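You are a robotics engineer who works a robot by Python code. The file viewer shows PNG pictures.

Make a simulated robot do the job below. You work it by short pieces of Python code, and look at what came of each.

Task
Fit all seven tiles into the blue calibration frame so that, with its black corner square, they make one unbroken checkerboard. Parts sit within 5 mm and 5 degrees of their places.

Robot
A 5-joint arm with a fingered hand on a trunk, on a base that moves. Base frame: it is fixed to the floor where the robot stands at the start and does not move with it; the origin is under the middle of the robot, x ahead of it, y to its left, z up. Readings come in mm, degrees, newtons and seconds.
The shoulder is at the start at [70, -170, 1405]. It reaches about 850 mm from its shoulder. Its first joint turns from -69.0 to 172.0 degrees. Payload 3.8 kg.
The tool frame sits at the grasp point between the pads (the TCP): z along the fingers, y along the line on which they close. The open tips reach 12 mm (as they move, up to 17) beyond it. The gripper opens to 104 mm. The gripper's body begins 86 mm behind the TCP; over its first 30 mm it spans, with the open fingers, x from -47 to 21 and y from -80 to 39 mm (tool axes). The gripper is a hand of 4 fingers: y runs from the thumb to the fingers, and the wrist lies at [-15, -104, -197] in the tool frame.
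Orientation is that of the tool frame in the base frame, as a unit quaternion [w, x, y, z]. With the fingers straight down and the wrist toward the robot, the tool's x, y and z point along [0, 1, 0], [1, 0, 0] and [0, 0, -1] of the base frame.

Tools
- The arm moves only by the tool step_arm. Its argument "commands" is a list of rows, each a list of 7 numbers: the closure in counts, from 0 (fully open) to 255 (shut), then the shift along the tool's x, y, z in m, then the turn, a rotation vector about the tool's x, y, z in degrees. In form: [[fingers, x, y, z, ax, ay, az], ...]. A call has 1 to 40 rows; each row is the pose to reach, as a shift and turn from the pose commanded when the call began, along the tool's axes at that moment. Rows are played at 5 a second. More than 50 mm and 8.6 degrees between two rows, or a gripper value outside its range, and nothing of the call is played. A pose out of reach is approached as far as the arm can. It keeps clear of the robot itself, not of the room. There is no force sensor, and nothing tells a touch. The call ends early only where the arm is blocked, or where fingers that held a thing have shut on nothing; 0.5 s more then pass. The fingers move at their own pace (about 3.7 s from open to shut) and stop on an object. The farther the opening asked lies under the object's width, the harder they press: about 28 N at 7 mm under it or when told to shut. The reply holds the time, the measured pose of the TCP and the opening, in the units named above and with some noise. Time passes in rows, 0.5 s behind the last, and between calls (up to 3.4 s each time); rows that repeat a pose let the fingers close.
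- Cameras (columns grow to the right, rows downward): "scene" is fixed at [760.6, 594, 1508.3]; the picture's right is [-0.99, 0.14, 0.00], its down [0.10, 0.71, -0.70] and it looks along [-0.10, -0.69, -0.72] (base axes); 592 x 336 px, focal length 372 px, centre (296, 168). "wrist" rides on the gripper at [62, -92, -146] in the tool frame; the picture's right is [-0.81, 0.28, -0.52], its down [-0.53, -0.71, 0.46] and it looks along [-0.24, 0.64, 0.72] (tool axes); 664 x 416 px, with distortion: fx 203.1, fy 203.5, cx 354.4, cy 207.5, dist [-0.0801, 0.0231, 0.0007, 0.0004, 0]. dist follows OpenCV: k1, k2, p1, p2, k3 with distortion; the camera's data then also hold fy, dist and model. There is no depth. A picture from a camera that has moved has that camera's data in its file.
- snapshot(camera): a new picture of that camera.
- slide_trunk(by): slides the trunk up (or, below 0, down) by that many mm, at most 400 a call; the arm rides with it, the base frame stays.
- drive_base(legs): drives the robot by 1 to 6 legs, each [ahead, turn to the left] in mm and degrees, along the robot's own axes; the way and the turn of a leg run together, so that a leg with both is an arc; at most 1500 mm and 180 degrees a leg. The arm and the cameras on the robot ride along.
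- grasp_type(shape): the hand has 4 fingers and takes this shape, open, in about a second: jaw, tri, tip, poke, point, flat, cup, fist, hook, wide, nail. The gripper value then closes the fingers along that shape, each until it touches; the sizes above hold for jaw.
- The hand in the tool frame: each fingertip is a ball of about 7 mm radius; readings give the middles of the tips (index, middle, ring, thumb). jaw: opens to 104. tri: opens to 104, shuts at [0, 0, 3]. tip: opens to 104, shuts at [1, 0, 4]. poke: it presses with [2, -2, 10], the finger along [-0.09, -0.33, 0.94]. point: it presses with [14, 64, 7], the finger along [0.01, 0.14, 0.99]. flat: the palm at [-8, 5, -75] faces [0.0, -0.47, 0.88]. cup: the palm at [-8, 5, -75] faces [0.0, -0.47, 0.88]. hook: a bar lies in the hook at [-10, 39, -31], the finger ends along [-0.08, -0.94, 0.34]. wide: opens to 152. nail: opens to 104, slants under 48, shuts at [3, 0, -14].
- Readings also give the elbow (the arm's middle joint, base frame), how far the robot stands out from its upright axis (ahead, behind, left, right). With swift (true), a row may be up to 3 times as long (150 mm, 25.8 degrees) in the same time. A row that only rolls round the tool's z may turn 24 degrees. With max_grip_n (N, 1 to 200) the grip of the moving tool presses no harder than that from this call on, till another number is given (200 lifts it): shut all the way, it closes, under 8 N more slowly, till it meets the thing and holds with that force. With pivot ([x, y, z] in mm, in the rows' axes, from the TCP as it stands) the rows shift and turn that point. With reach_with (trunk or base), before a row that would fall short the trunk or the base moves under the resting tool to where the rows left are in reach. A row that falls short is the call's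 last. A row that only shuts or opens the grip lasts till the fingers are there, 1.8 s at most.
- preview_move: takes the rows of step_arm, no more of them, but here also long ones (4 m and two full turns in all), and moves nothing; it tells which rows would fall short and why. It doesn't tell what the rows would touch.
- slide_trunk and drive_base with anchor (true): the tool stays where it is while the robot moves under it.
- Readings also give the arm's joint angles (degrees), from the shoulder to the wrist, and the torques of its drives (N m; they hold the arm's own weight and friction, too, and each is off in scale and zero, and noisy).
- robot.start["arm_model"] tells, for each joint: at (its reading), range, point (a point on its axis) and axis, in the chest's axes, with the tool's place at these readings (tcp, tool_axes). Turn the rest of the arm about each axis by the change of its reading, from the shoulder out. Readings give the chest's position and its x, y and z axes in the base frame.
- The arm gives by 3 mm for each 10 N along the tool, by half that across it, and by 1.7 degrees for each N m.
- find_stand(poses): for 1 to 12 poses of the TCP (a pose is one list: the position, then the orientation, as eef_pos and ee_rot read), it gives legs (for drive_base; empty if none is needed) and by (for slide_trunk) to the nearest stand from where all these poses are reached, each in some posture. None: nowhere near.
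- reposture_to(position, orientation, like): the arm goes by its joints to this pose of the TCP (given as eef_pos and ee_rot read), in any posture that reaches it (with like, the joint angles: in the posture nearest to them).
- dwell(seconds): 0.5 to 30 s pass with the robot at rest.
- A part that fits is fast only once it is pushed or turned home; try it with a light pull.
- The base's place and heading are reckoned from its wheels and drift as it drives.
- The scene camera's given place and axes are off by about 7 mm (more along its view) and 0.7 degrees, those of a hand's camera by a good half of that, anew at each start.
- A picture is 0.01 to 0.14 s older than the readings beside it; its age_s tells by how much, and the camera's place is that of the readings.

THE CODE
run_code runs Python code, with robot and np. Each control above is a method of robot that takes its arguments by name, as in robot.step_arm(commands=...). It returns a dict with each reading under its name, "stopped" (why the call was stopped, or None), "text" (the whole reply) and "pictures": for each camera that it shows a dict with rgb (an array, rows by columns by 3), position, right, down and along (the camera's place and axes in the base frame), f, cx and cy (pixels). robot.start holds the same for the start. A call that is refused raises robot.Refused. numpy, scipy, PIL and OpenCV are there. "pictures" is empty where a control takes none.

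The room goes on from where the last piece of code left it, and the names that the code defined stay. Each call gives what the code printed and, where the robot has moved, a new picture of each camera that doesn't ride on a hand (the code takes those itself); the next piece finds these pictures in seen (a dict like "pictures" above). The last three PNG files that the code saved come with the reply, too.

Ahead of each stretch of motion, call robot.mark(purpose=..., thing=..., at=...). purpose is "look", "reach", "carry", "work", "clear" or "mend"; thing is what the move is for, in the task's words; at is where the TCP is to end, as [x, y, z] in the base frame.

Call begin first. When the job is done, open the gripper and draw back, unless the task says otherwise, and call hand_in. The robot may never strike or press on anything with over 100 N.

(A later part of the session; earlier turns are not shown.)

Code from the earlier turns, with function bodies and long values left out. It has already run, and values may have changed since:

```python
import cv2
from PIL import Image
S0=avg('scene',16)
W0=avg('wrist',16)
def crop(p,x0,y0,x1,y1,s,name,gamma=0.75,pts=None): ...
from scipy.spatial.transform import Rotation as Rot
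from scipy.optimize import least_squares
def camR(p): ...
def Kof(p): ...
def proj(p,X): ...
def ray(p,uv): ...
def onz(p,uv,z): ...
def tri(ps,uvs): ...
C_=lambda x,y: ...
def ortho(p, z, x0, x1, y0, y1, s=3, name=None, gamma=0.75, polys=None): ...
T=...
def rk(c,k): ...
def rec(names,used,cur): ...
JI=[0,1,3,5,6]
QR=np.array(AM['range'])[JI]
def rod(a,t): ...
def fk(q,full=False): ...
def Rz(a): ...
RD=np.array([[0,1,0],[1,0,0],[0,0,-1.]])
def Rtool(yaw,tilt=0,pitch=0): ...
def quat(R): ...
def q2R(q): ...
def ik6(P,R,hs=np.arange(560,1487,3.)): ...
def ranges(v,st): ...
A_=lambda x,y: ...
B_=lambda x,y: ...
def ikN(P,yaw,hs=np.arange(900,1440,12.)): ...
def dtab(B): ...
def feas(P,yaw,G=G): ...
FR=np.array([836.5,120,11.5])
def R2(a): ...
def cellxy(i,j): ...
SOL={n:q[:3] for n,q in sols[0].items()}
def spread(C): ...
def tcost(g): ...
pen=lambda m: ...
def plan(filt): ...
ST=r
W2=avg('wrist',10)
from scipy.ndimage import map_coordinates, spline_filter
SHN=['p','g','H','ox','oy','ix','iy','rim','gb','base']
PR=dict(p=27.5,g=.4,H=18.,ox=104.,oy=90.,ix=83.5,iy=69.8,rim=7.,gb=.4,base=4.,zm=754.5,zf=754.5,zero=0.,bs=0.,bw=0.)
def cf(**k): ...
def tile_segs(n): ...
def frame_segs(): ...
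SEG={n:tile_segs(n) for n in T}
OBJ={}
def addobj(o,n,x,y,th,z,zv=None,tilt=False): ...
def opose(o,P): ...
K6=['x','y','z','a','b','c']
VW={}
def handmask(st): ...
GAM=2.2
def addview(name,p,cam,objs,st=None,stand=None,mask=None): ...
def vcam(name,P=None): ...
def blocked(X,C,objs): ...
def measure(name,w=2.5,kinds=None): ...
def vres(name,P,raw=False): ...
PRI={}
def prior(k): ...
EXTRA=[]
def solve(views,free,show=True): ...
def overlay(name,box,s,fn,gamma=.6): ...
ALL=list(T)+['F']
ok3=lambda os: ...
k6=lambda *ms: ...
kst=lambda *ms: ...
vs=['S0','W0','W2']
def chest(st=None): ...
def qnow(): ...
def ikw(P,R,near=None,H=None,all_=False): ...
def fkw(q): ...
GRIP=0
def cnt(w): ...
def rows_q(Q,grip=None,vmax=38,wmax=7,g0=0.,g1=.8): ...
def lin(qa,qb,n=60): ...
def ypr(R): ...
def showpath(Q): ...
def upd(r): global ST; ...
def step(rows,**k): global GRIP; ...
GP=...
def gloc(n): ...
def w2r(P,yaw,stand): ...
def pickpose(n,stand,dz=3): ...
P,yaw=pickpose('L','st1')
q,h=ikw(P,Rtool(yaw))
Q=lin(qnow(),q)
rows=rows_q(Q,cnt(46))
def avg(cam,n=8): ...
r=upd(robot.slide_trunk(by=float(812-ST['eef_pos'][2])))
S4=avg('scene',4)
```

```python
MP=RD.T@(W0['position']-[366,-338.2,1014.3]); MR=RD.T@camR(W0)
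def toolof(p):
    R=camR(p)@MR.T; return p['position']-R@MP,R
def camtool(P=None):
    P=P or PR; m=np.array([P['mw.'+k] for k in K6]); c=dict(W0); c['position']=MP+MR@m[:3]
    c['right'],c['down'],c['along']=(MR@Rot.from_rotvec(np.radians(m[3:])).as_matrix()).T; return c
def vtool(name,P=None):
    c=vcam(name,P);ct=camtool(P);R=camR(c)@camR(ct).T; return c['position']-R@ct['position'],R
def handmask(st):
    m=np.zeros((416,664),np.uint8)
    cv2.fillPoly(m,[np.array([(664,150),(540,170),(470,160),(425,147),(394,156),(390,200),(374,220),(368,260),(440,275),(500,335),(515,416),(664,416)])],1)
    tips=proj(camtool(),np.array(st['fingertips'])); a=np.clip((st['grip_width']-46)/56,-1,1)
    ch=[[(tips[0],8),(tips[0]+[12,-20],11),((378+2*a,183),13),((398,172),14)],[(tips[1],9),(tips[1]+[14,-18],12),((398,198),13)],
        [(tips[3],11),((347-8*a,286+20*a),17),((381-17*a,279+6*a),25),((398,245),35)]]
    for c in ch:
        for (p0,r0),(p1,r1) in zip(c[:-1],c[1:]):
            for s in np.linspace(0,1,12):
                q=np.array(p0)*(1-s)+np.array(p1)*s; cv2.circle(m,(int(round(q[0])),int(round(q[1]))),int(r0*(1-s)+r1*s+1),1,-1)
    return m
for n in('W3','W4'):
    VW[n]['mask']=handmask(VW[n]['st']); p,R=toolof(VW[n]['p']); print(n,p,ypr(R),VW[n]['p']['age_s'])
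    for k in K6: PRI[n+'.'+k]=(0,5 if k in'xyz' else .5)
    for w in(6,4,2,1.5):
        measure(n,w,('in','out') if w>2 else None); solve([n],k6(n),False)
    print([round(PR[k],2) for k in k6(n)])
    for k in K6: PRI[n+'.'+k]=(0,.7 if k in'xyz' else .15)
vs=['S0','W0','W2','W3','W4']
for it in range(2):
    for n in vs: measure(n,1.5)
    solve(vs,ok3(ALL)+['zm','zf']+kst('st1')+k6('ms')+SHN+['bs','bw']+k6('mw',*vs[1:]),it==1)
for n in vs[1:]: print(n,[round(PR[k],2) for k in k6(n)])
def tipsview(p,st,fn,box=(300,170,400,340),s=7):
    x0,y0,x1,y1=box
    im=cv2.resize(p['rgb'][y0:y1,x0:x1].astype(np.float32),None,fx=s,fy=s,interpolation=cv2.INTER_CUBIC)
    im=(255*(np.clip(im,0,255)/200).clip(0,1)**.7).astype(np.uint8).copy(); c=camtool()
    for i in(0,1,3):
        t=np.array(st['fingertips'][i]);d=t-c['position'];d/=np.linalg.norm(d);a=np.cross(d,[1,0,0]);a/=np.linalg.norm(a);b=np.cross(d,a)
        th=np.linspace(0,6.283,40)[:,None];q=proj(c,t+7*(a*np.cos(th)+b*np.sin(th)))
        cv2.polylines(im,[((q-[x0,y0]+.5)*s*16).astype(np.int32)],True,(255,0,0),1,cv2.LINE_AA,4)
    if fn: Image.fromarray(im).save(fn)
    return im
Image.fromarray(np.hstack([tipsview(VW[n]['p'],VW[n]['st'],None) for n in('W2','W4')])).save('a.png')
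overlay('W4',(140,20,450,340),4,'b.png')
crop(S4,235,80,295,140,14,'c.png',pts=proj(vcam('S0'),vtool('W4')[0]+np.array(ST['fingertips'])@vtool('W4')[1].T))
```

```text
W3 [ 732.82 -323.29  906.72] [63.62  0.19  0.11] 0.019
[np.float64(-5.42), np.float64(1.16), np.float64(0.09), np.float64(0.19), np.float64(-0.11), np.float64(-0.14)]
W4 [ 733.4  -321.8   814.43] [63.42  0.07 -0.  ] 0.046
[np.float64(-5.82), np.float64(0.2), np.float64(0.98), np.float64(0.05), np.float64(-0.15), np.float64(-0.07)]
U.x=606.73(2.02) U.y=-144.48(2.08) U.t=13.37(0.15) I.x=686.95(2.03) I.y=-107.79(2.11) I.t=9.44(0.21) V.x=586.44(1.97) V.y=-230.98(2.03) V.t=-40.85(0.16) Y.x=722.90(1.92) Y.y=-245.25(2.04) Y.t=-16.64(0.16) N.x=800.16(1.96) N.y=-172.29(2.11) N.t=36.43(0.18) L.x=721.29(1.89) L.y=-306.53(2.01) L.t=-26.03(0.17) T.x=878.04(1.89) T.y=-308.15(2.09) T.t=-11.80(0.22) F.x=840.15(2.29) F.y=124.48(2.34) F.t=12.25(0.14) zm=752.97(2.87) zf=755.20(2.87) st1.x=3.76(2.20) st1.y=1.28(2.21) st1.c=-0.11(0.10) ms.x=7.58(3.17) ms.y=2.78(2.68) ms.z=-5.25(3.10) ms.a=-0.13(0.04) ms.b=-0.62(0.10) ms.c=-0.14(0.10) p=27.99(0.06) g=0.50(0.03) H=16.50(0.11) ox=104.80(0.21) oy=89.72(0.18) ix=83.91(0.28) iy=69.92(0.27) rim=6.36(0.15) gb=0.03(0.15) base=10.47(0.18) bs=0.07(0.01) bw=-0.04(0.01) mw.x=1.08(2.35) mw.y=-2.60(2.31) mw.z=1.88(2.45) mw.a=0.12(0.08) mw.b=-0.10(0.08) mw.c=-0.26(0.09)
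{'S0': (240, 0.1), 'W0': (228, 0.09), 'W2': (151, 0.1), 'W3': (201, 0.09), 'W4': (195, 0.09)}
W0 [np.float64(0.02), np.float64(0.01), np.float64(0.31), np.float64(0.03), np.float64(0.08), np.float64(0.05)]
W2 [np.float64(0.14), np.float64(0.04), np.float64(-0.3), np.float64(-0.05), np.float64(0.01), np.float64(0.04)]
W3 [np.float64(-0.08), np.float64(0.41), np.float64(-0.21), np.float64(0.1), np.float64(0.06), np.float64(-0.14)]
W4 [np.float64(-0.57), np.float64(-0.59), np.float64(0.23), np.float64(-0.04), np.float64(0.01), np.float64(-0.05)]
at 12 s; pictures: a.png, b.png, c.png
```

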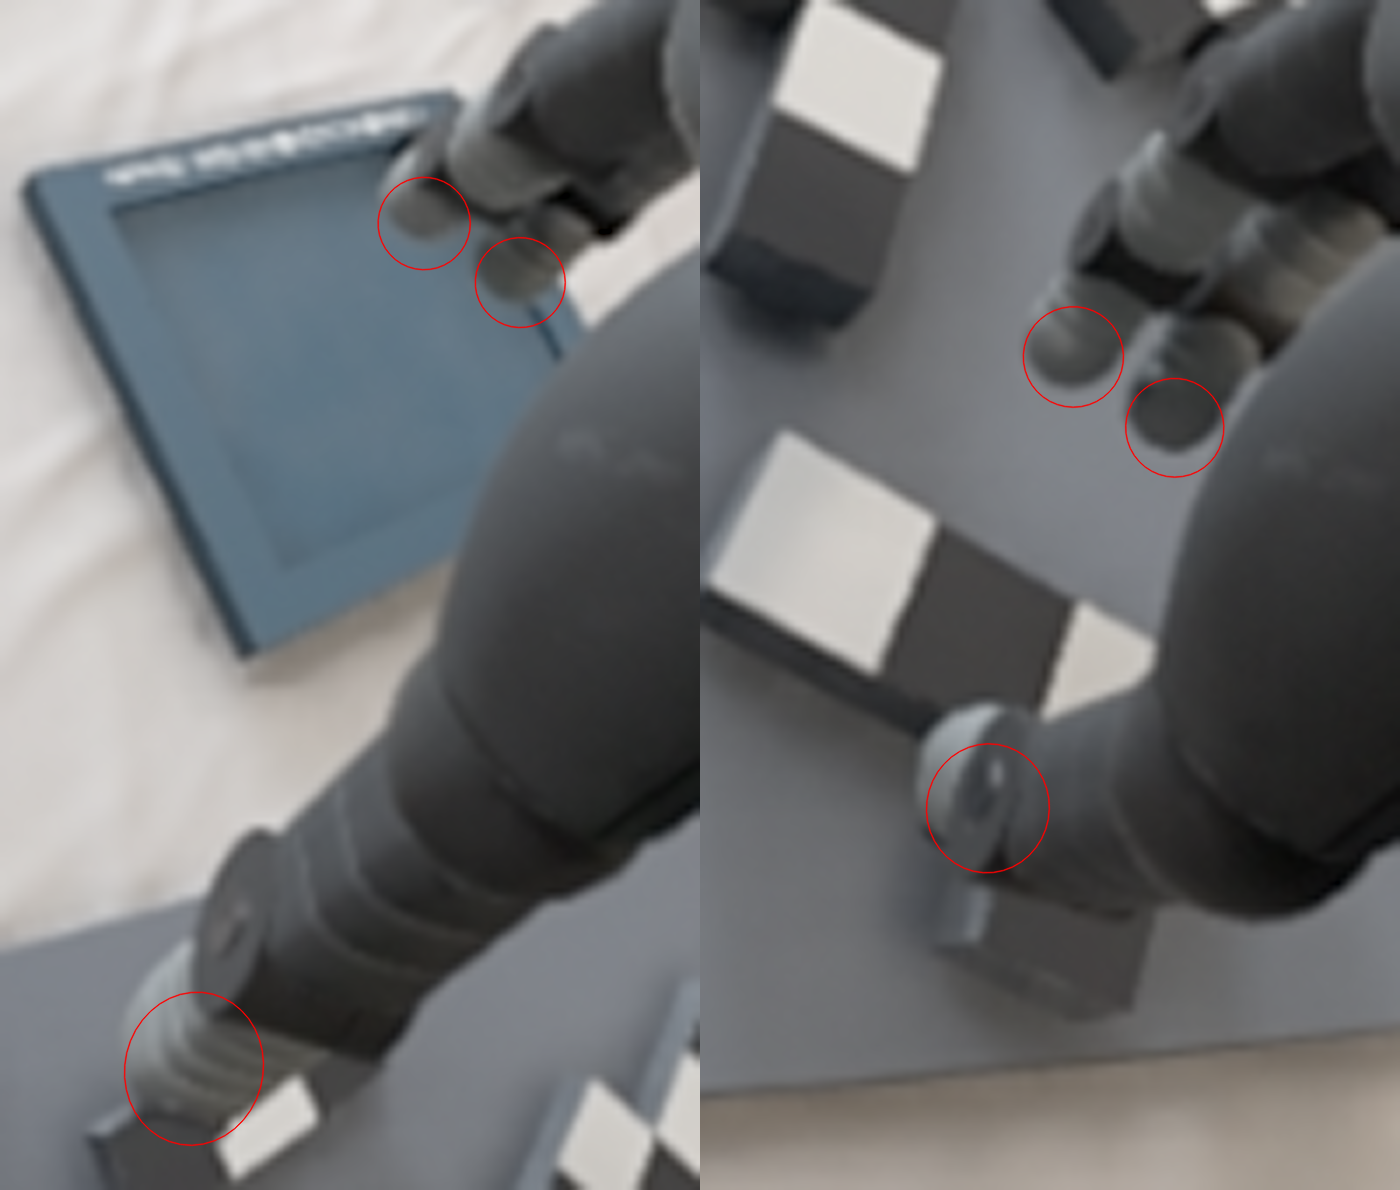

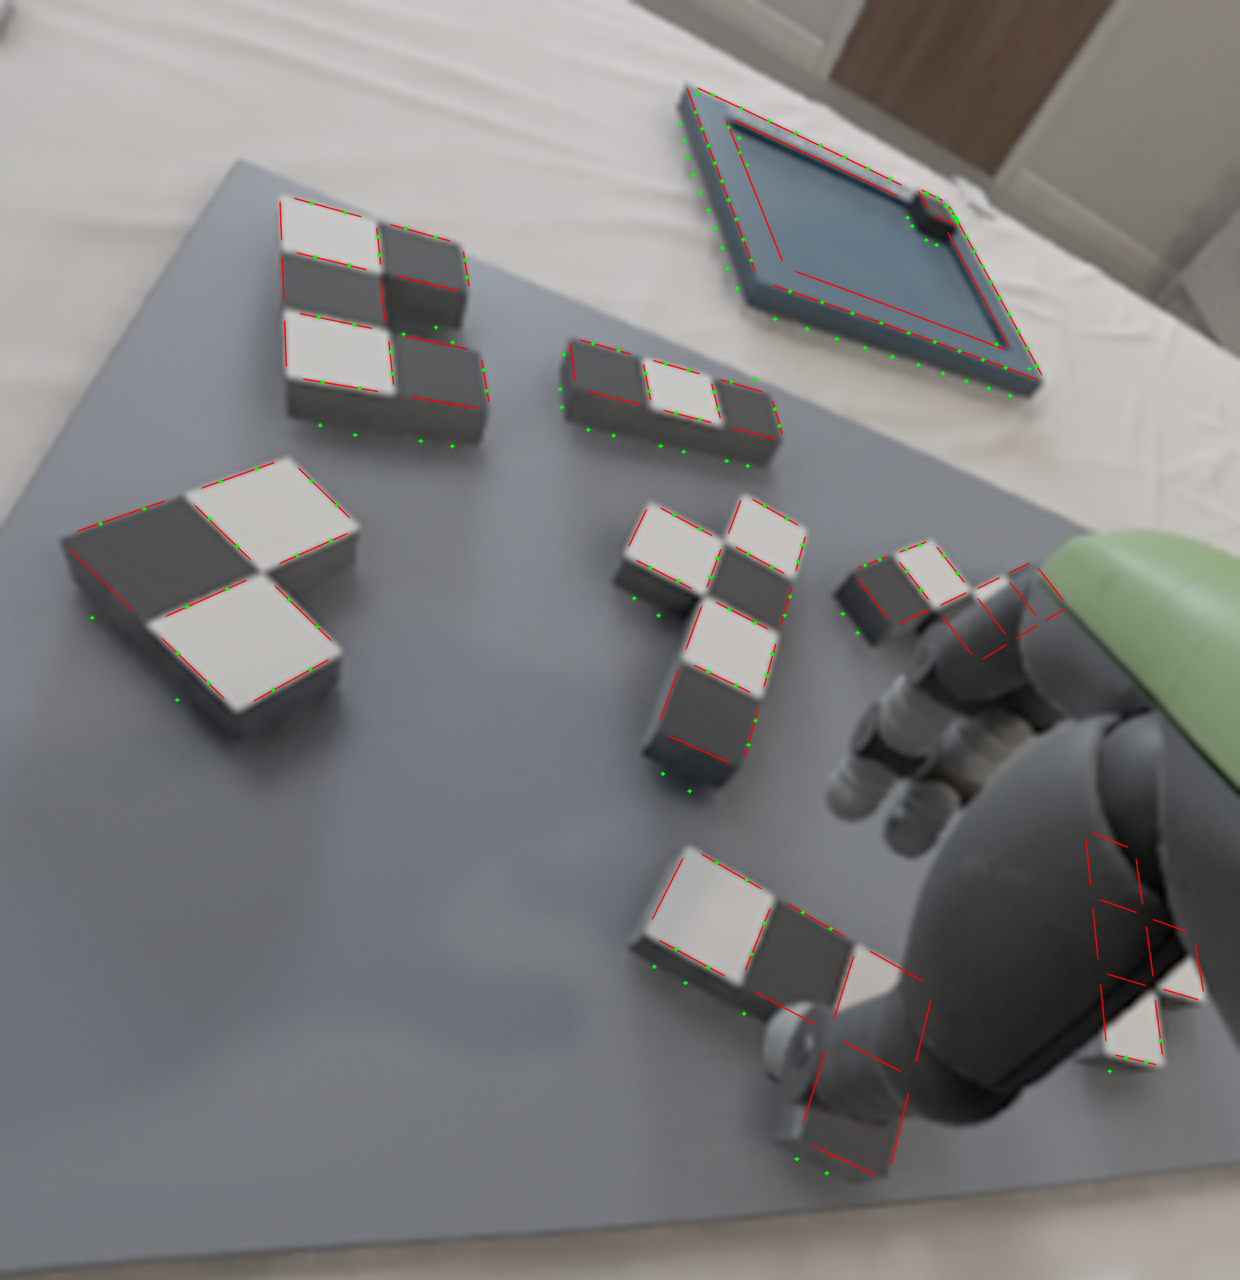

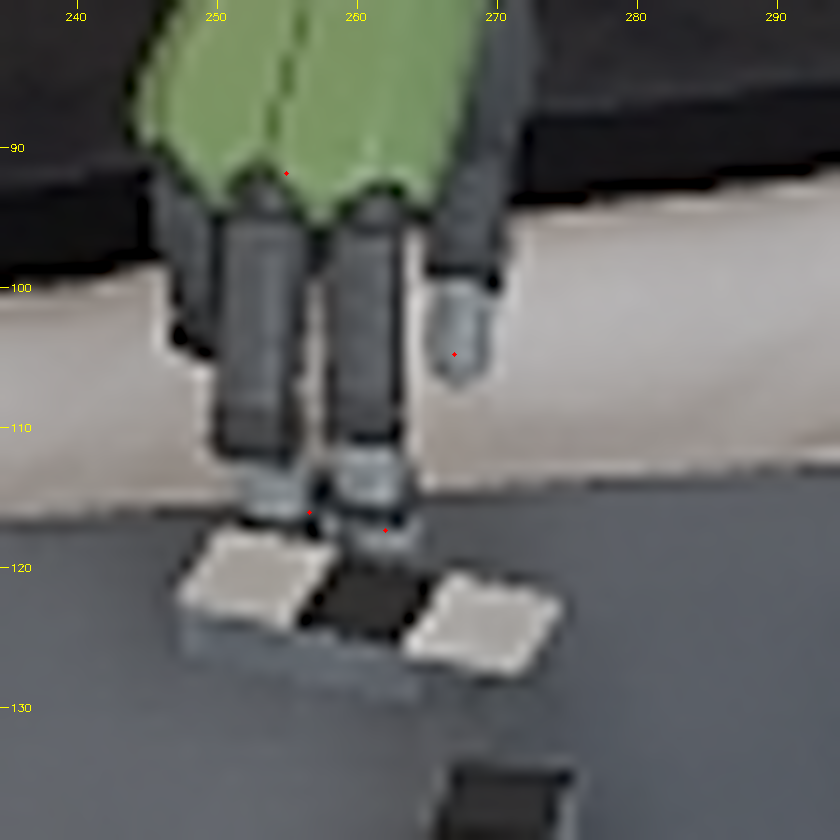

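```python
TIPOBS=[('W2',0,(359.9,197.6),1),('W2',1,(373.8,206.6),1),('W2',3,(326.6,319.5),1.5),('W4',0,(352.8,218.5),1),('W4',1,(367.4,227.8),1),('W4',3,(338.8,280),2.5)]
def tipres(P):
    c=camtool(P); r=[(proj(c,VW[n]['st']['fingertips'][i])[0]-uv)/s for n,i,uv,s in TIPOBS]
    p,R=vtool('W4',P); r.append((proj(vcam('S0',P),p+R@VW['W4']['st']['fingertips'][3])[0]-(267.3,104.6))/.5)
    return np.concatenate(r)
EXTRA[:]=[lambda P:[(P['ix']-P['iy']-P['p']/2)/.02],tipres]
TOP=('in','out','fo','fi','k')
PR['H']=15.5;PR['zm']+=1;PR['zf']+=1;PR['rim']-=1
SHF=['p','g','ox','oy','ix','iy','rim','gb']
for it in range(2):
    for n in vs: measure(n,1.5,TOP)
    solve(vs,ok3(ALL)+['zm','zf']+kst('st1')+k6('ms')+SHF+['bs','bw']+k6('mw',*vs[1:]),it==1)
def intool(o,view):
    p,R=vtool(view);t,Ro=opose(o,PR); return R.T@(t-p),R.T@Ro
def pickerr(n,view):
    p,R=vtool(view);t,Ro=opose(n,PR);l,y=gloc(n); g=t+Ro@np.r_[l,PR['H']]
    print('grip point (top) in tool',R.T@(g-p),'yaw err',(PR[n+'.t']+y-ypr(R)[0]+180)%360-180,'tilt',ypr(R)[1:])
pickerr('L','W4'); print(pickpose('L','st1',0))
crop(VW['W4']['p'],140,55,350,225,7,'a.png',gamma=.6)
```

```text
U.x=605.59(0.92) U.y=-146.10(0.84) U.t=13.39(0.15) I.x=685.78(1.02) I.y=-109.41(0.98) I.t=9.45(0.21) V.x=585.33(0.84) V.y=-232.63(0.78) V.t=-40.86(0.16) Y.x=721.69(0.93) Y.y=-246.87(0.97) Y.t=-16.65(0.15) N.x=798.92(1.06) N.y=-173.90(1.13) N.t=36.43(0.17) L.x=720.07(0.91) L.y=-308.12(0.96) L.t=-26.02(0.17) T.x=876.71(1.08) T.y=-309.70(1.25) T.t=-11.80(0.22) F.x=838.98(1.47) F.y=122.89(1.39) F.t=12.23(0.13) zm=751.56(0.99) zf=754.02(1.01) st1.x=1.71(0.92) st1.y=2.01(1.14) st1.c=-0.16(0.10) ms.x=7.55(2.46) ms.y=3.06(1.20) ms.z=-1.36(2.10) ms.a=-0.14(0.04) ms.b=-0.58(0.10) ms.c=-0.13(0.10) p=27.98(0.05) g=0.50(0.03) ox=104.70(0.19) oy=89.98(0.17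) ix=83.87(0.27) iy=69.88(0.26) rim=5.17(0.15) gb=0.13(0.17) bs=0.07(0.01) bw=-0.04(0.01) mw.x=1.36(0.49) mw.y=0.37(0.54) mw.z=3.27(1.13) mw.a=0.15(0.07) mw.b=-0.15(0.08) mw.c=-0.27(0.09)
{'S0': (193, 0.07), 'W0': (176, 0.06), 'W2': (118, 0.07), 'W3': (151, 0.07), 'W4': (143, 0.07)}
grip point (top) in tool [-6.78  6.48 47.3 ] yaw err 0.7568356380942873 tilt [0.04 0.01]
(array([ 741.63, -319.53,  767.06]), np.float64(64.13736966152271))
at 12 s; pictures: a.png
```

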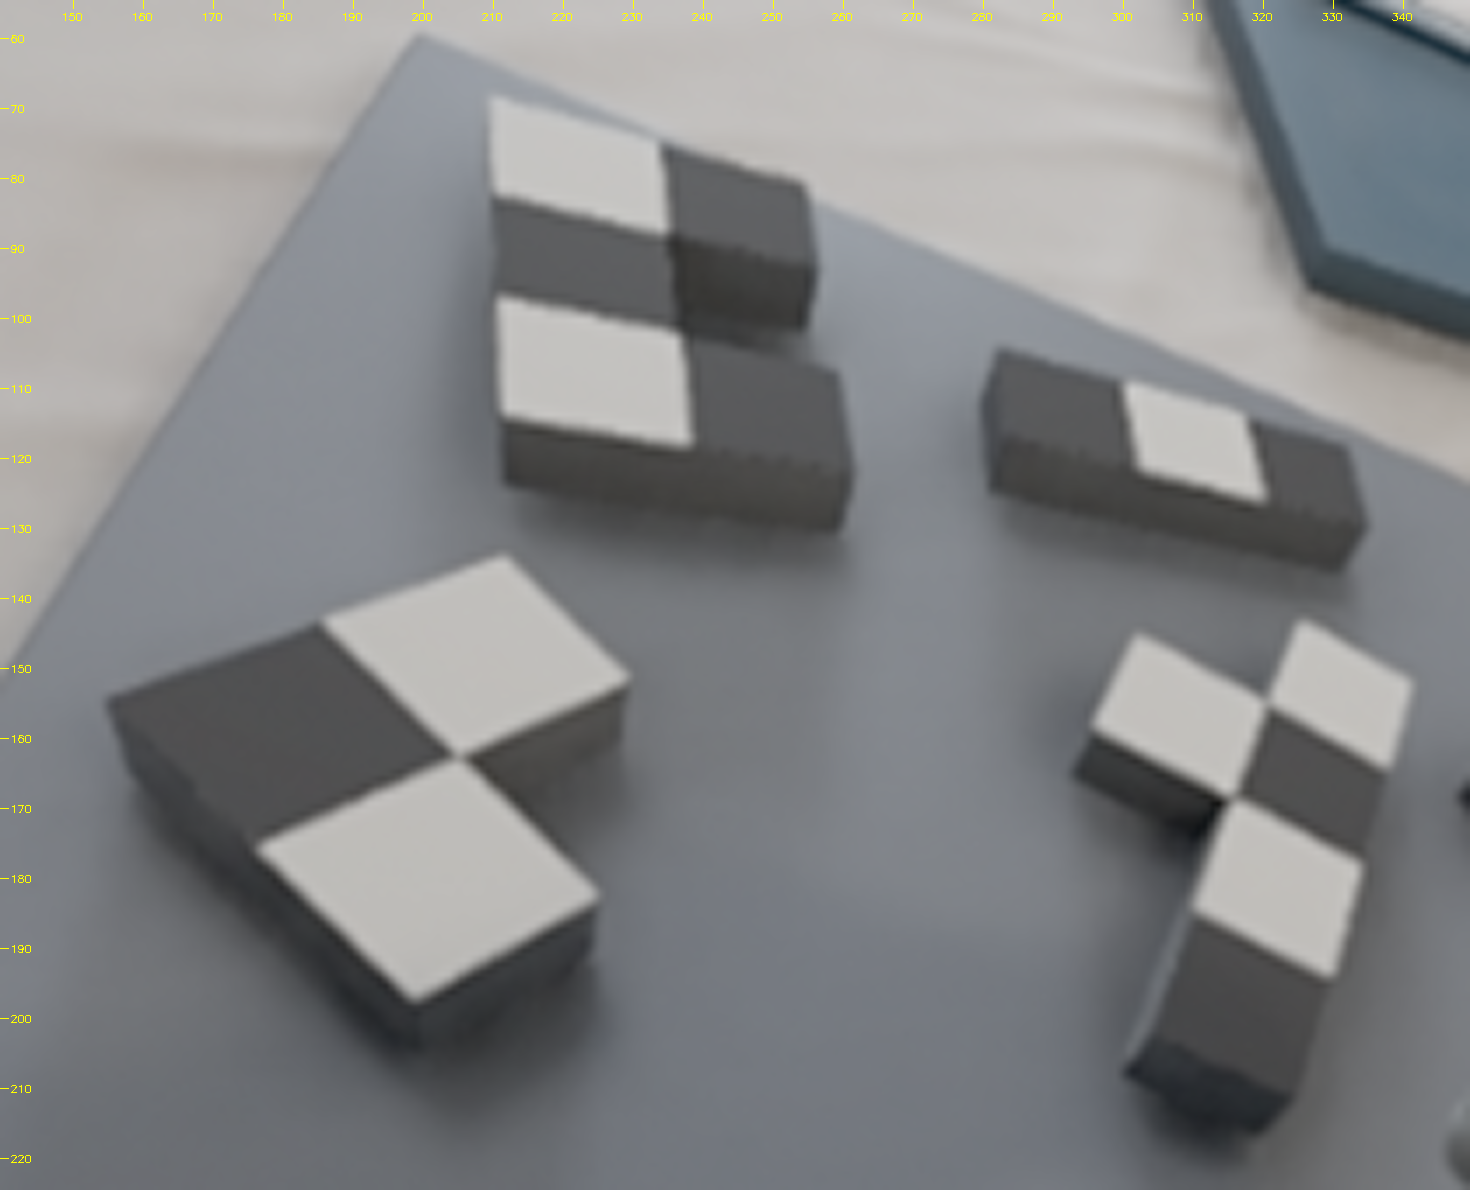

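```python
c=vcam('W4');A_=lambda x,y:(140+x/7-.5,55+y/7-.5)
for a,b in(((852,468),(842,532)),((1367,518),(1342,571)),((415,1001),(418,1048)),((500,417),(503,484))):
    X=onz(c,[A_(*a)],PR['zm']+PR['H'])[0]; hs=np.arange(10,20,.1); print(hs[np.argmin([np.linalg.norm(proj(c,X-[0,0,h])[0]-A_(*b)) for h in hs])],end=' ')
def ikfit(P,R,qs,wz=0.002,wr=2.,free_z=True):
    def f(q):
        p,Rr=fkw(q); e=p-P
        return np.r_[e[:2],e[2]*wz,wr*np.degrees(Rot.from_matrix(Rr@R.T).as_rotvec()),(q-qs)*.002]
    s=least_squares(f,qs,bounds=(QR[:,0],QR[:,1])); return s.x
def corr(view,Pd,Rd,wz=.01,grip=None,go=True,**k):
    """bring the tool (as seen in view) to xy and orientation of Pd,Rd (model frame); z left to the trunk"""
    p,R=vtool(view); q=qnow(); pf,Rf=fkw(q); Q=Rf@R.T
    Pt=pf+Q@np.r_[(Pd-p)[:2],0]; Rt=Q@Rd
    q2=ikfit(Pt,Rt,q,wz); p2,R2_=fkw(q2)
    print('corr move',p2-pf,'dq',q2-q,'res',(p2-Pt)[:2],np.degrees(Rot.from_matrix(R2_@Rt.T).as_rotvec()))
    rows=rows_q(lin(q,q2,10),grip,vmax=15,wmax=3)
    if go: step(rows,**k)
    return rows
def pickw(n,dz=0):
    t,Ro=opose(n,PR);l,y=gloc(n); R=Rtool(PR[n+'.t']+y); return t+Ro@np.r_[l,PR['H']+dz]+R[:,1]*.5,R
NV=[4]; STAND=['st1']; ONMAT=list(T); PLACED=[]
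def look(extra=(),ws=(4,2,1.5),newstand=False,n=8,objs=None):
    NV[0]+=1; name='W%d'%NV[0]
    if newstand:
        s='st%d'%(len(STAND)+1)
        for k in 'xyc': PR[s+'.'+k]=PR[STAND[-1]+'.'+k]
        STAND.append(s)
    addview(name,avg('wrist',n),'w',objs or ONMAT+['F']+PLACED,ST,STAND[-1]); register(name,ws); return name
def register(name,ws=(4,2,1.5)):
    for k in K6: PRI[name+'.'+k]=(0,dict(x=4,y=4,z=1,a=.2,b=.2,c=.7)[k])
    E=EXTRA[:];EXTRA[:]=[]
    for w in ws:
        measure(name,w,('in','out','fo') if w>2 else TOP); sd=solve([name],k6(name),False)
    EXTRA[:]=E; p,R=vtool(name); r=np.concatenate(list(vres(name,PR,True).values()))
    print(name,'tool',p,ypr(R),'off',np.array([PR[k] for k in k6(name)]),'sd',np.array(list(sd.values())),'n',len(r),'rms %.2f'%(1.48*np.median(np.abs(r))))
def slide(by): return upd(robot.slide_trunk(by=float(by)))
Pd,Rd=pickw('L',-1)
robot.mark(purpose='reach',thing='L-shaped tile',at=[float(x) for x in Pd])
corr('W4',Pd,Rd); v=look(); pickerr('L',v)
```

```text
15.49999999999998 16.199999999999978 12.59999999999999 14.199999999999985 corr move [9.15 3.22 8.12] dq [ 0.03  1.47 -0.67  1.04  0.82] res [-0.  0.] [-0. -0. -0.]
t 12.7 stopped None pos [742.1, -319.3, 820.5] ypr [63.87  0.11  0.03] fk [ 741.34 -318.53  819.54] [63.97  0.09  0.1 ] w 46.7 h 1310.5 H 50.9 tq [ 0.1   7.   -1.8   0.35  0.03]
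W5 tool [ 742.79 -317.73  821.79] [63.73  0.03  0.08] off [-1.22  3.    0.04  0.2   0.07  0.02] sd [0.06 0.05 0.09 0.02 0.02 0.01] n 150 rms 0.08
grip point (top) in tool [-0.58 -1.25 54.73] yaw err 0.25274888824083064 tilt [0.03 0.08]
at 13 s; pictures: scene
```

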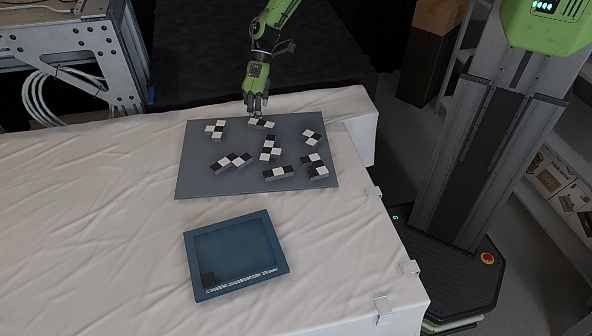

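```python
print(toolof(VW['W5']['p'])[0])
for i in range(3):
    r=robot.snapshot(camera='wrist'); p=r['pictures']['wrist']; t,R=toolof(p); print(t,ypr(R),p['age_s'],{k:v for k,v in r.items() if k!='pictures'})
v=look(); pickerr('L',v)
```

```text
[ 742.94 -321.09  821.76]
[ 742.94 -321.09  821.76] [63.87 -0.11  0.23] 0.015 {'stopped': None, 'text': 'taken', 'taken': ''}
[ 742.94 -321.09  821.76] [63.87 -0.11  0.23] 0.015 {'stopped': None, 'text': 'taken', 'taken': ''}
[ 742.94 -321.09  821.76] [63.87 -0.11  0.23] 0.015 {'stopped': None, 'text': 'taken', 'taken': ''}
W6 tool [ 742.79 -317.73  821.79] [63.73  0.03  0.08] off [-1.22  3.    0.04  0.2   0.07  0.02] sd [0.06 0.05 0.09 0.02 0.02 0.01] n 151 rms 0.08
grip point (top) in tool [-0.59 -1.25 54.73] yaw err 0.252491091097113 tilt [0.03 0.08]
at 13 s; pictures: none, as the robot has not moved
```

```python
slide(-55.3); v=look(); pickerr('L',v)
im1=tipsview(VW[v]['p'],ST,None)
r=step([[255,0,0,0,0,0,0]],max_grip_n=12); print(r['text'])
p=avg('wrist'); Image.fromarray(np.hstack([im1,tipsview(p,ST,None)])).save('a.png')
```

```text
t 14.0 stopped None pos [742.4, -318.7, 764.9] ypr [63.87  0.    0.  ] fk [ 743.23 -319.64  765.54] [63.78 -0.04  0.05] w 46.7 h 1256.5 H 50.9 tq [ 0.02  6.71 -1.28  0.23 -0.04]
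W7 tool [ 742.79 -318.26  766.7 ] [63.69 -0.02 -0.02] off [-0.56  0.02 -1.37  0.19  0.06  0.01] sd [0.04 0.05 0.07 0.01 0.02 0.01] n 153 rms 0.10
grip point (top) in tool [-0.32 -0.86 -0.36] yaw err 0.28753052992601624 tilt [-0.02 -0.02]
t 15.9 stopped None pos [742.4, -318.6, 764.5] ypr [63.87  0.    0.  ] fk [ 743.14 -318.9   765.29] [63.91 -0.01  0.01] w 23.9 h 1256.5 H 50.9 tq [-0.17  7.05 -1.67  0.38  0.03]
clock: 15.9
eef_pos: [742.4, -318.6, 764.5]
ee_rot: [0.0, 0.226, 0.974, 0.0]
grip_width: 23.9
shape: tri
fingertips: [[7.6, 17.0, 4.7], [-9.0, 18.2, 3.8], [-24.7, -6.7, -61.0], [-0.6, -20.3, 2.3]]
joint angles: [-55.9, 74.2, 0.0, 60.6, 0.0, 37.4, 63.7]
joint torques: [-0.17, 7.05, 0.19, -1.67, 0.04, 0.38, 0.03]
elbow: [527.0, -391.5, 1181.3]
joints allow a turn about the tool's z of: [0.0, 0.0]
trunk travel left (down, up): [-709.0, 231.0]
robot x, y, heading: [133.8, -85.7, 50.9]
stands out: [272.0, 272.0, 309.0, 707.0]
chest position: [136.7, -87.7, 1256.5]
chest axes: [[0.6288, 0.7775, 0.0], [-0.7775, 0.6288, 0.0002], [0.0002, -0.0001, 1.0]]
at 16 s; pictures: scene, a.png
```

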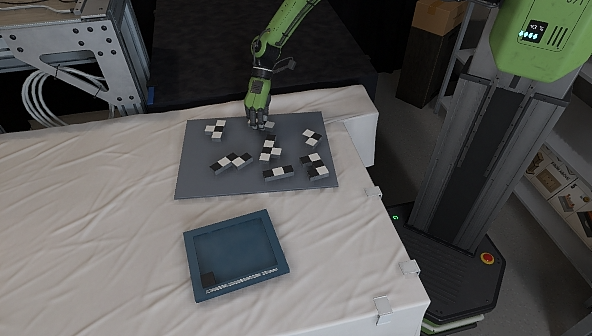

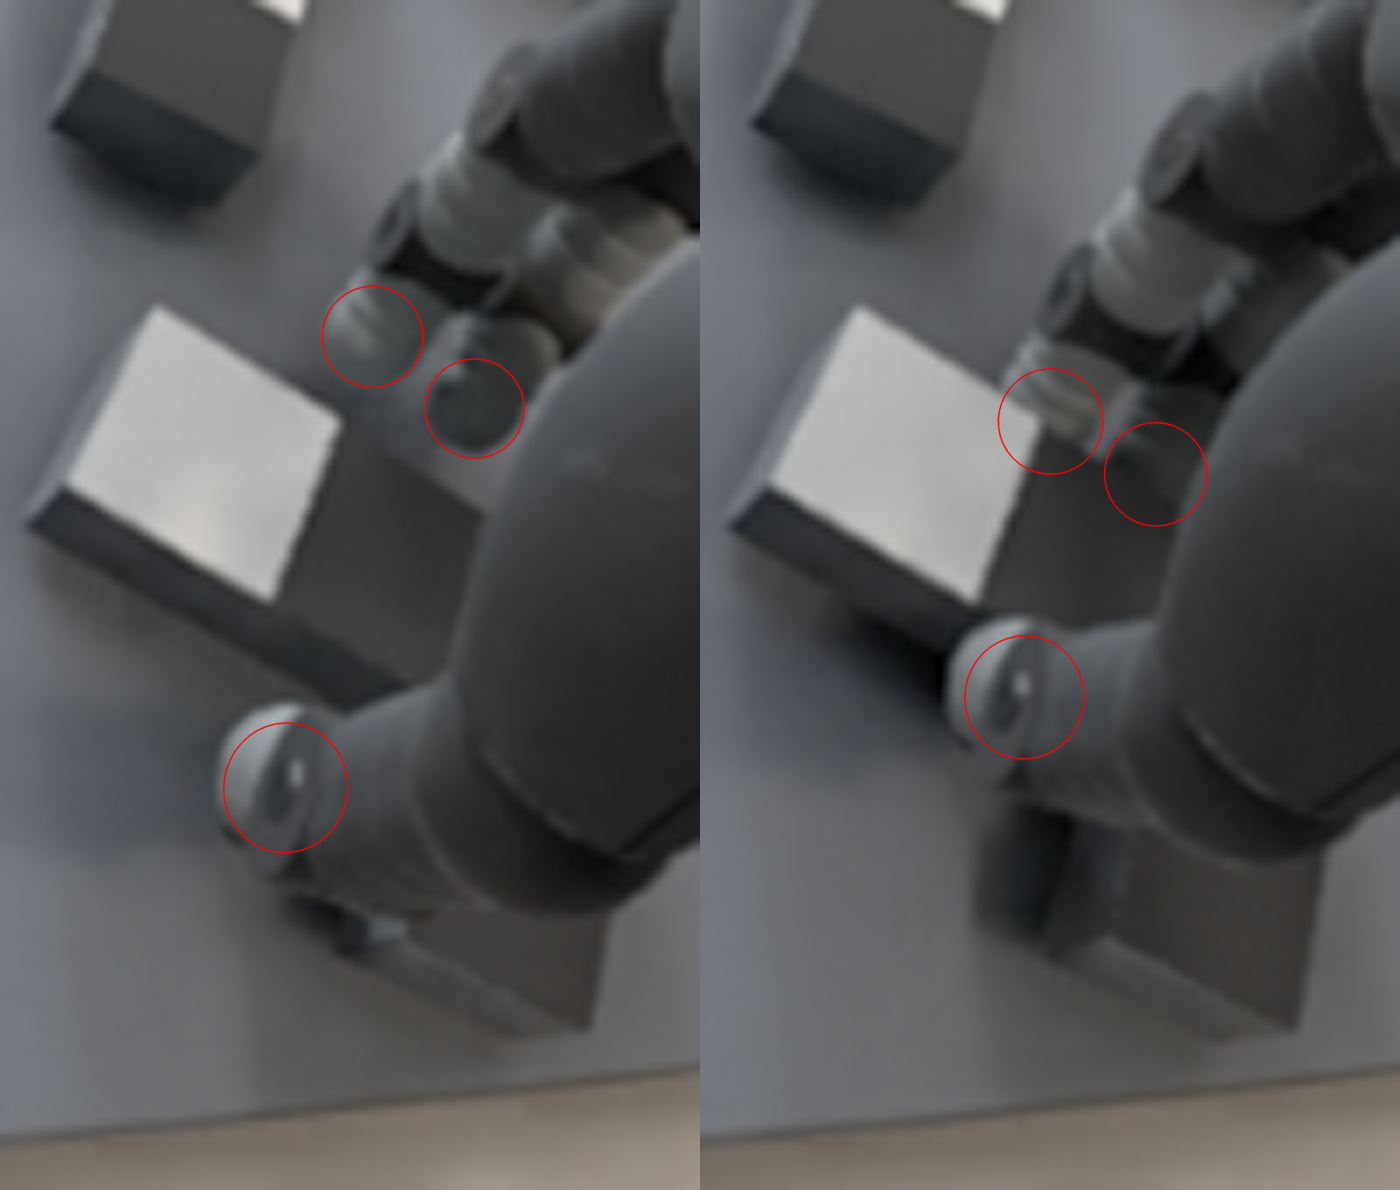

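```python
HELD={}
def setobj(o,n,t,R):
    th=np.degrees(np.arctan2(R[1,0]-R[0,1],R[0,0]+R[1,1])); addobj(o,n,t[0],t[1],th,o+'.z',t[2],True)
    PR[o+'.a'],PR[o+'.b'],_=np.degrees(Rot.from_matrix(Rz(-th)@R).as_rotvec())
def fitheld(view,sz=.3,sa=.7,ws=(2.5,1.5),keep=True):
    n=HELD['n'];p,R=vtool(view); o='h'+view; setobj(o,n,p+R@HELD['t'],R@HELD['R'])
    if o not in VW[view]['objs']: VW[view]['objs'].append(o)
    ks=[o+'.'+k for k in 'xyztab']
    for k,s in zip(ks,(2,2,sz,3,sa,sa)): PRI[k]=(PR[k],s)
    E=EXTRA[:];EXTRA[:]=[]
    for w in ws: measure(view,w,TOP); sd=solve([view],ks,False)
    EXTRA[:]=E; t,Ro=intool(o,view); l,y=gloc(n); r=vres(view,PR,True)[o]
    print('held',n,'grip pt',t+Ro@np.r_[l,PR['H']],'rot(tool xyz)',np.degrees(Rot.from_matrix(Ro@Rtool(y)).as_rotvec()),'sd',np.array(list(sd.values())),'n',len(r),'rms %.2f'%np.sqrt(np.mean(r**2)))
    if keep: HELD.update(t=t,R=Ro)
def look(ws=(4,2,1.5),newstand=False,n=8,objs=None,**k):
    NV[0]+=1; name='W%d'%NV[0]
    if newstand:
        s='st%d'%(len(STAND)+1)
        for a in 'xyc': PR[s+'.'+a]=PR[STAND[-1]+'.'+a]
        STAND.append(s)
    addview(name,avg('wrist',n),'w',objs or ONMAT+['F']+PLACED,ST,STAND[-1]); reg(name,ws,**k); return name
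def reg(name,ws=(4,2,1.5),**k):
    v=VW[name]; m0=handmask(v['st']); v['objs']=[o for o in v['objs'] if o[0]!='h']
    if HELD:
        m=np.zeros_like(m0)
        for c in T[HELD['n']]['c']:
            X=np.array([[(c[0]+a)*PR['p'],(c[1]+b)*PR['p'],z] for a in(-.5,.5) for b in(-.5,.5) for z in(0,PR['H'])])@HELD['R'].T+HELD['t']
            cv2.fillConvexPoly(m,cv2.convexHull(proj(camtool(),X).round().astype(np.int32)),1)
        v['mask']=m0|cv2.dilate(m,np.ones((3,3),np.uint8))
    register(name,ws); v['mask']=m0
    if HELD: fitheld(name,**k)
def took(n,view):
    t,R=intool(n,view); HELD.update(n=n,t=t,R=R); ONMAT.remove(n)
def tilegoal(n,di=0,dj=0):
    t,R=opose('F',PR); k=GP[n][2]; i,j=SOL[n][1:]
    return t+R@[(i-2.5)*PR['p']+di,(j-2)*PR['p']+dj,0],R@Rz(90*k)
def placew(di=0,dj=0,dz=0):
    t,R=tilegoal(HELD['n'],di,dj); Rt=R@HELD['R'].T; return t-Rt@HELD['t']+[0,0,dz],Rt
def m2r(view,P,R):
    p,Rv=vtool(view); pf,Rf=fkw(qnow()); Q=Rz(ypr(Rf)[0]-ypr(Rv)[0]); return pf+Q@(P-p),Q@R
took('L',v); v=look()
Pd,Rd=placew(-.5,-.5); print(Pd,ypr(Rd),ikw(*m2r(v,Pd,Rd),all_=True))
q,h=ikw(*m2r(v,Pd,Rd)); Q=lin(qnow(),q); showpath(Q)
```

```text
W8 tool [ 742.66 -318.23  766.33] [63.67 -0.01 -0.04] off [-0.69  0.06 -1.44  0.2   0.05 -0.  ] sd [0.05 0.06 0.08 0.01 0.02 0.02] n 149 rms 0.10
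held L grip pt [-0.6  -0.62 -0.3 ] rot(tool xyz) [ 0.53  0.02 -0.37] sd [0.26 0.2  0.29 0.31 0.46 0.69] n 6 rms 0.11
[906.84 140.56 769.23] [11.86 -0.02 -0.53] [(array([ 44.01,  23.08,  36.08, -48.22,  27.52]), np.float64(1232.4081521518187), array([ 308.33, -302.3 , 1028.37]))]
[ 743. -319.  765.] [63.9 -0.   0. ] [-56.  74.  61.  37.  64.] elbow [ 529. -392. 1180.]
[ 816. -307.  756.] [ 50.9 -11.3  -8.2] [-41.  66.  57.  24.  58.] elbow [ 513. -387. 1134.]
[ 873. -283.  740.] [ 34.5 -16.3 -15.6] [-24.  58.  53.  10.  52.] elbow [ 507. -356. 1079.]
[ 907. -230.  720.] [ 20.5 -15.  -18.2] [-7. 49. 49. -5. 46.] elbow [ 514. -299. 1032.]
[ 924. -136.  708.] [ 11.8 -10.6 -15.1] [ 10.  40.  44. -19.  40.] elbow [ 530. -220. 1007.]
[924.  -6. 727.] [ 9.1 -5.3 -8.3] [ 27.  32.  40. -34.  34.] elbow [ 550. -129. 1013.]
[905. 141. 792.] [12.1 -0.  -0.5] [ 44.  23.  36. -48.  28.] elbow [ 566.  -38. 1052.]
at 16 s; pictures: none, as the robot has not moved
```

```python
from scipy.interpolate import CubicSpline
def optpath(qa,qb,zmin=None,K=5,wt=1.5):
    s=np.linspace(0,1,K+2); u=np.linspace(0,1,19); pa,pb=fkw(qa)[0],fkw(qb)[0]
    zmin=min(pa[2],pb[2]) if zmin is None else zmin
    def path(x,u): return CubicSpline(s,np.vstack([qa,x.reshape(K,5),qb]))(u)
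    def f(x):
        Q=path(x,u);F=[fkw(q) for q in Q];P=np.array([a[0] for a in F]);Z=np.array([a[1][:2,2] for a in F])
        return np.r_[np.diff(Q,1,0).ravel()*1.5,np.diff(P,1,0).ravel()*.6,np.diff(P,2,0).ravel(),np.degrees(Z).ravel()*wt,
                     3*np.clip(zmin+50*np.linalg.norm(Z,axis=1)-P[:,2],0,None),10*np.clip(Q-QR[:,1]+4,0,None).ravel(),10*np.clip(QR[:,0]+[4,25,12,4,4]-Q,0,None).ravel()]
    r=least_squares(f,lin(qa,qb,K+2)[1:-1].ravel(),max_nfev=25,ftol=1e-4); return path(r.x,np.linspace(0,1,80))
robot.mark(purpose='carry',thing='L-shaped tile',at=[float(x) for x in Pd])
slide(50); v=look(sz=1,sa=2)
Pd,Rd=placew(-.5,-.5); q,h=ikw(*m2r(v,Pd,Rd)); print(q,h); Q=optpath(qnow(),q); showpath(Q); rows=rows_q(Q); print(len(rows),robot.preview_move(commands=rows)['text'])
overlay(v,(280,180,420,340),7,'a.png')
```

```text
t 17.0 stopped None pos [741.7, -319.9, 814.9] ypr [63.87  0.11  0.03] fk [ 742.2  -318.06  814.66] [63.88  0.14 -0.04] w 23.1 h 1306.0 H 50.9 tq [-0.23  7.48 -1.81  0.41  0.06]
W9 tool [ 742.29 -318.55  815.71] [63.71  0.07  0.02] off [-0.47  0.65  1.26  0.05  0.01  0.03] sd [0.06 0.06 0.09 0.02 0.02 0.01] n 143 rms 0.08
held L grip pt [-0.31 -1.28 -0.24] rot(tool xyz) [ 0.44  0.06 -0.11] sd [0.69 0.49 0.88 0.6  0.74 1.76] n 6 rms 0.06
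[ 44.75  23.05  34.56 -47.41  27.07] 1233.5201261400543
[ 742. -318.  815.] [63.9  0.1 -0. ] [-56.  74.  61.  38.  64.] elbow [ 528. -391. 1230.]
[ 768. -241.  816.] [52.3 -0.7 -0.9] [-52.  77.  74.  16.  75.] elbow [ 542. -381. 1235.]
[ 794. -172.  822.] [32.9 -2.7 -8.7] [-41.  70.  87. -13.  80.] elbow [ 525. -382. 1197.]
[821. -98. 826.] [  7.2  -0.2 -13.6] [-16.  50.  91. -46.  71.] elbow [ 493. -328. 1087.]
[855. -20. 820.] [-5.  -0.1 -5.7] [ 10.  36.  76. -62.  58.] elbow [ 512. -205. 1038.]
[882.  62. 825.] [ 0.1 -0.2 -0.1] [ 28.  28.  57. -60.  43.] elbow [ 542. -109. 1056.]
[906. 141. 841.] [12.3 -0.1 -0.4] [ 45.  23.  35. -47.  27.] elbow [ 567.  -35. 1105.]
19 every row is in reach
fingertips at the last pose, as now bent (base frame): [[918.0, 154.0, 838.0], [922.0, 138.0, 839.0], [905.0, 116.0, 908.0], [884.0, 138.0, 838.0]]
at 17 s; pictures: scene, a.png
```

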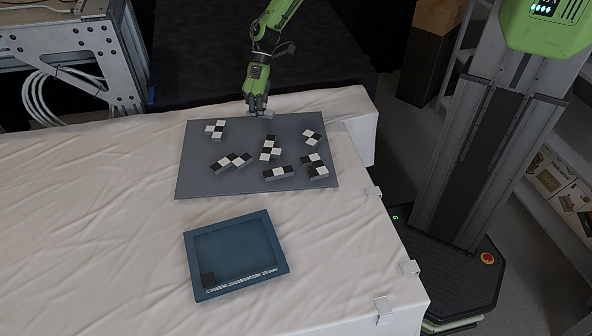

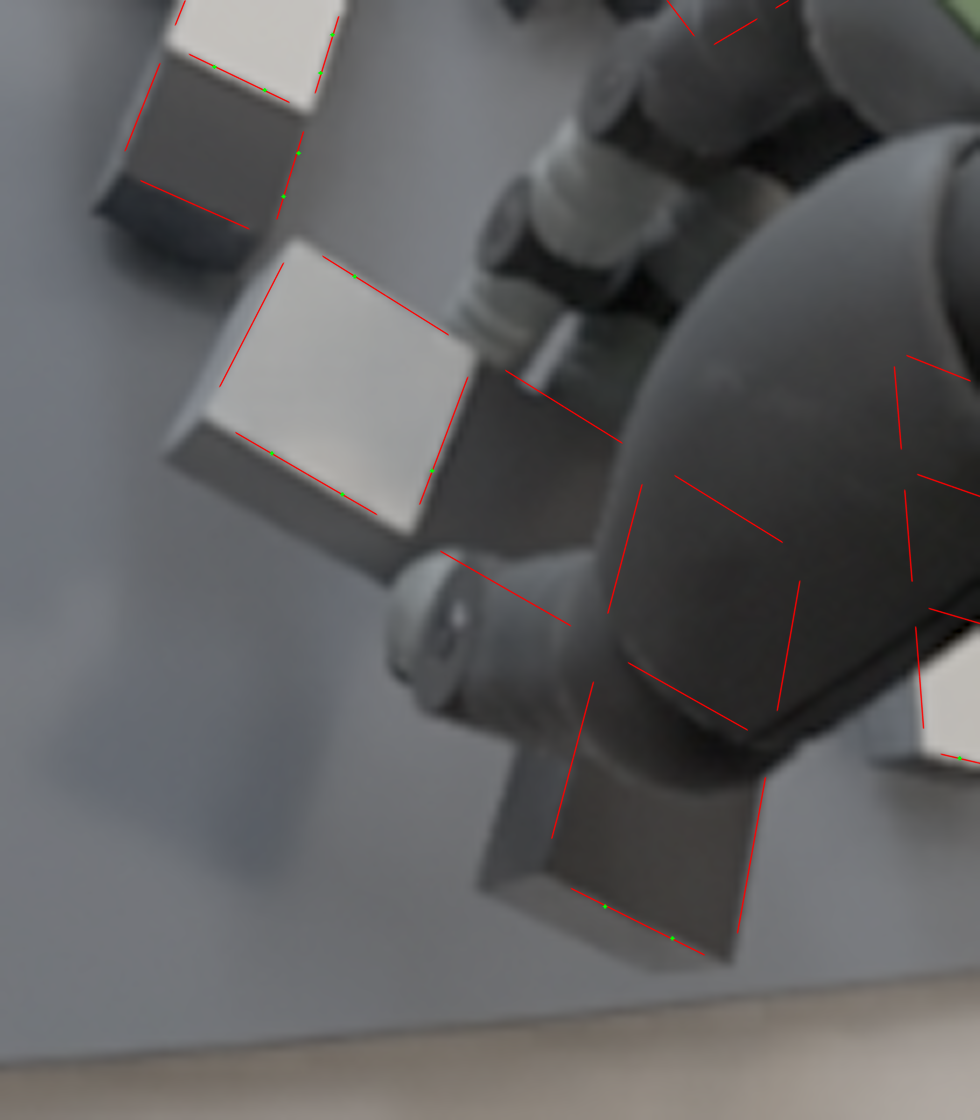

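```python
r=step(rows); print(r['fingertips'])
v=look(ws=(6,4,2,1.5),sz=.5,sa=1); vA=v
slide(-45); v=look(ws=(6,4,2,1.5),sz=.5,sa=1)
overlay(vA,(150,100,500,416),4,'a.png');overlay(v,(150,100,500,416),4,'b.png')
```

```text
t 21.2 stopped None pos [903.9, 140.3, 842.0] ypr [12.43 -0.39 -0.61] fk [903.81 141.97 840.71] [12.48 -0.29 -0.43] w 23.1 h 1305.9 H 50.9 tq [15.62  4.14  4.86  0.62  0.03]
[[9.4, 17.4, 4.0], [-7.8, 17.0, 3.6], [-25.5, -4.4, -66.4], [0.9, -20.0, 2.9]]
W10 tool [904.39 140.32 842.25] [12.3  -0.   -0.22] off [-1.46  0.41  0.9   0.22  0.18 -0.02] sd [0.24 0.29 0.24 0.14 0.12 0.03] n 23 rms 0.06
held L grip pt [-0.21 -1.3  -0.21] rot(tool xyz) [0.5  0.05 0.03] sd [0.48 0.27 0.49 0.38 0.97 0.97] n 5 rms 0.04
t 22.4 stopped None pos [904.1, 141.6, 797.1] ypr [12.34 -0.32 -0.7 ] fk [902.86 141.67 797.31] [12.41 -0.16 -0.56] w 23.1 h 1261.4 H 50.9 tq [15.72  4.53  4.53  0.69  0.01]
W11 tool [903.66 140.62 798.14] [12.16 -0.25 -0.5 ] off [-1.11  1.76  0.84 -0.01 -0.04 -0.1 ] sd [0.2  0.19 0.19 0.14 0.13 0.04] n 24 rms 0.09
held L grip pt [-0.2 -1.2 -0.2] rot(tool xyz) [ 0.42  0.11 -0.16] sd [0.44 0.25 0.48 0.37 0.72 0.96] n 6 rms 0.03
at 22 s; pictures: scene, a.png, b.png
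```

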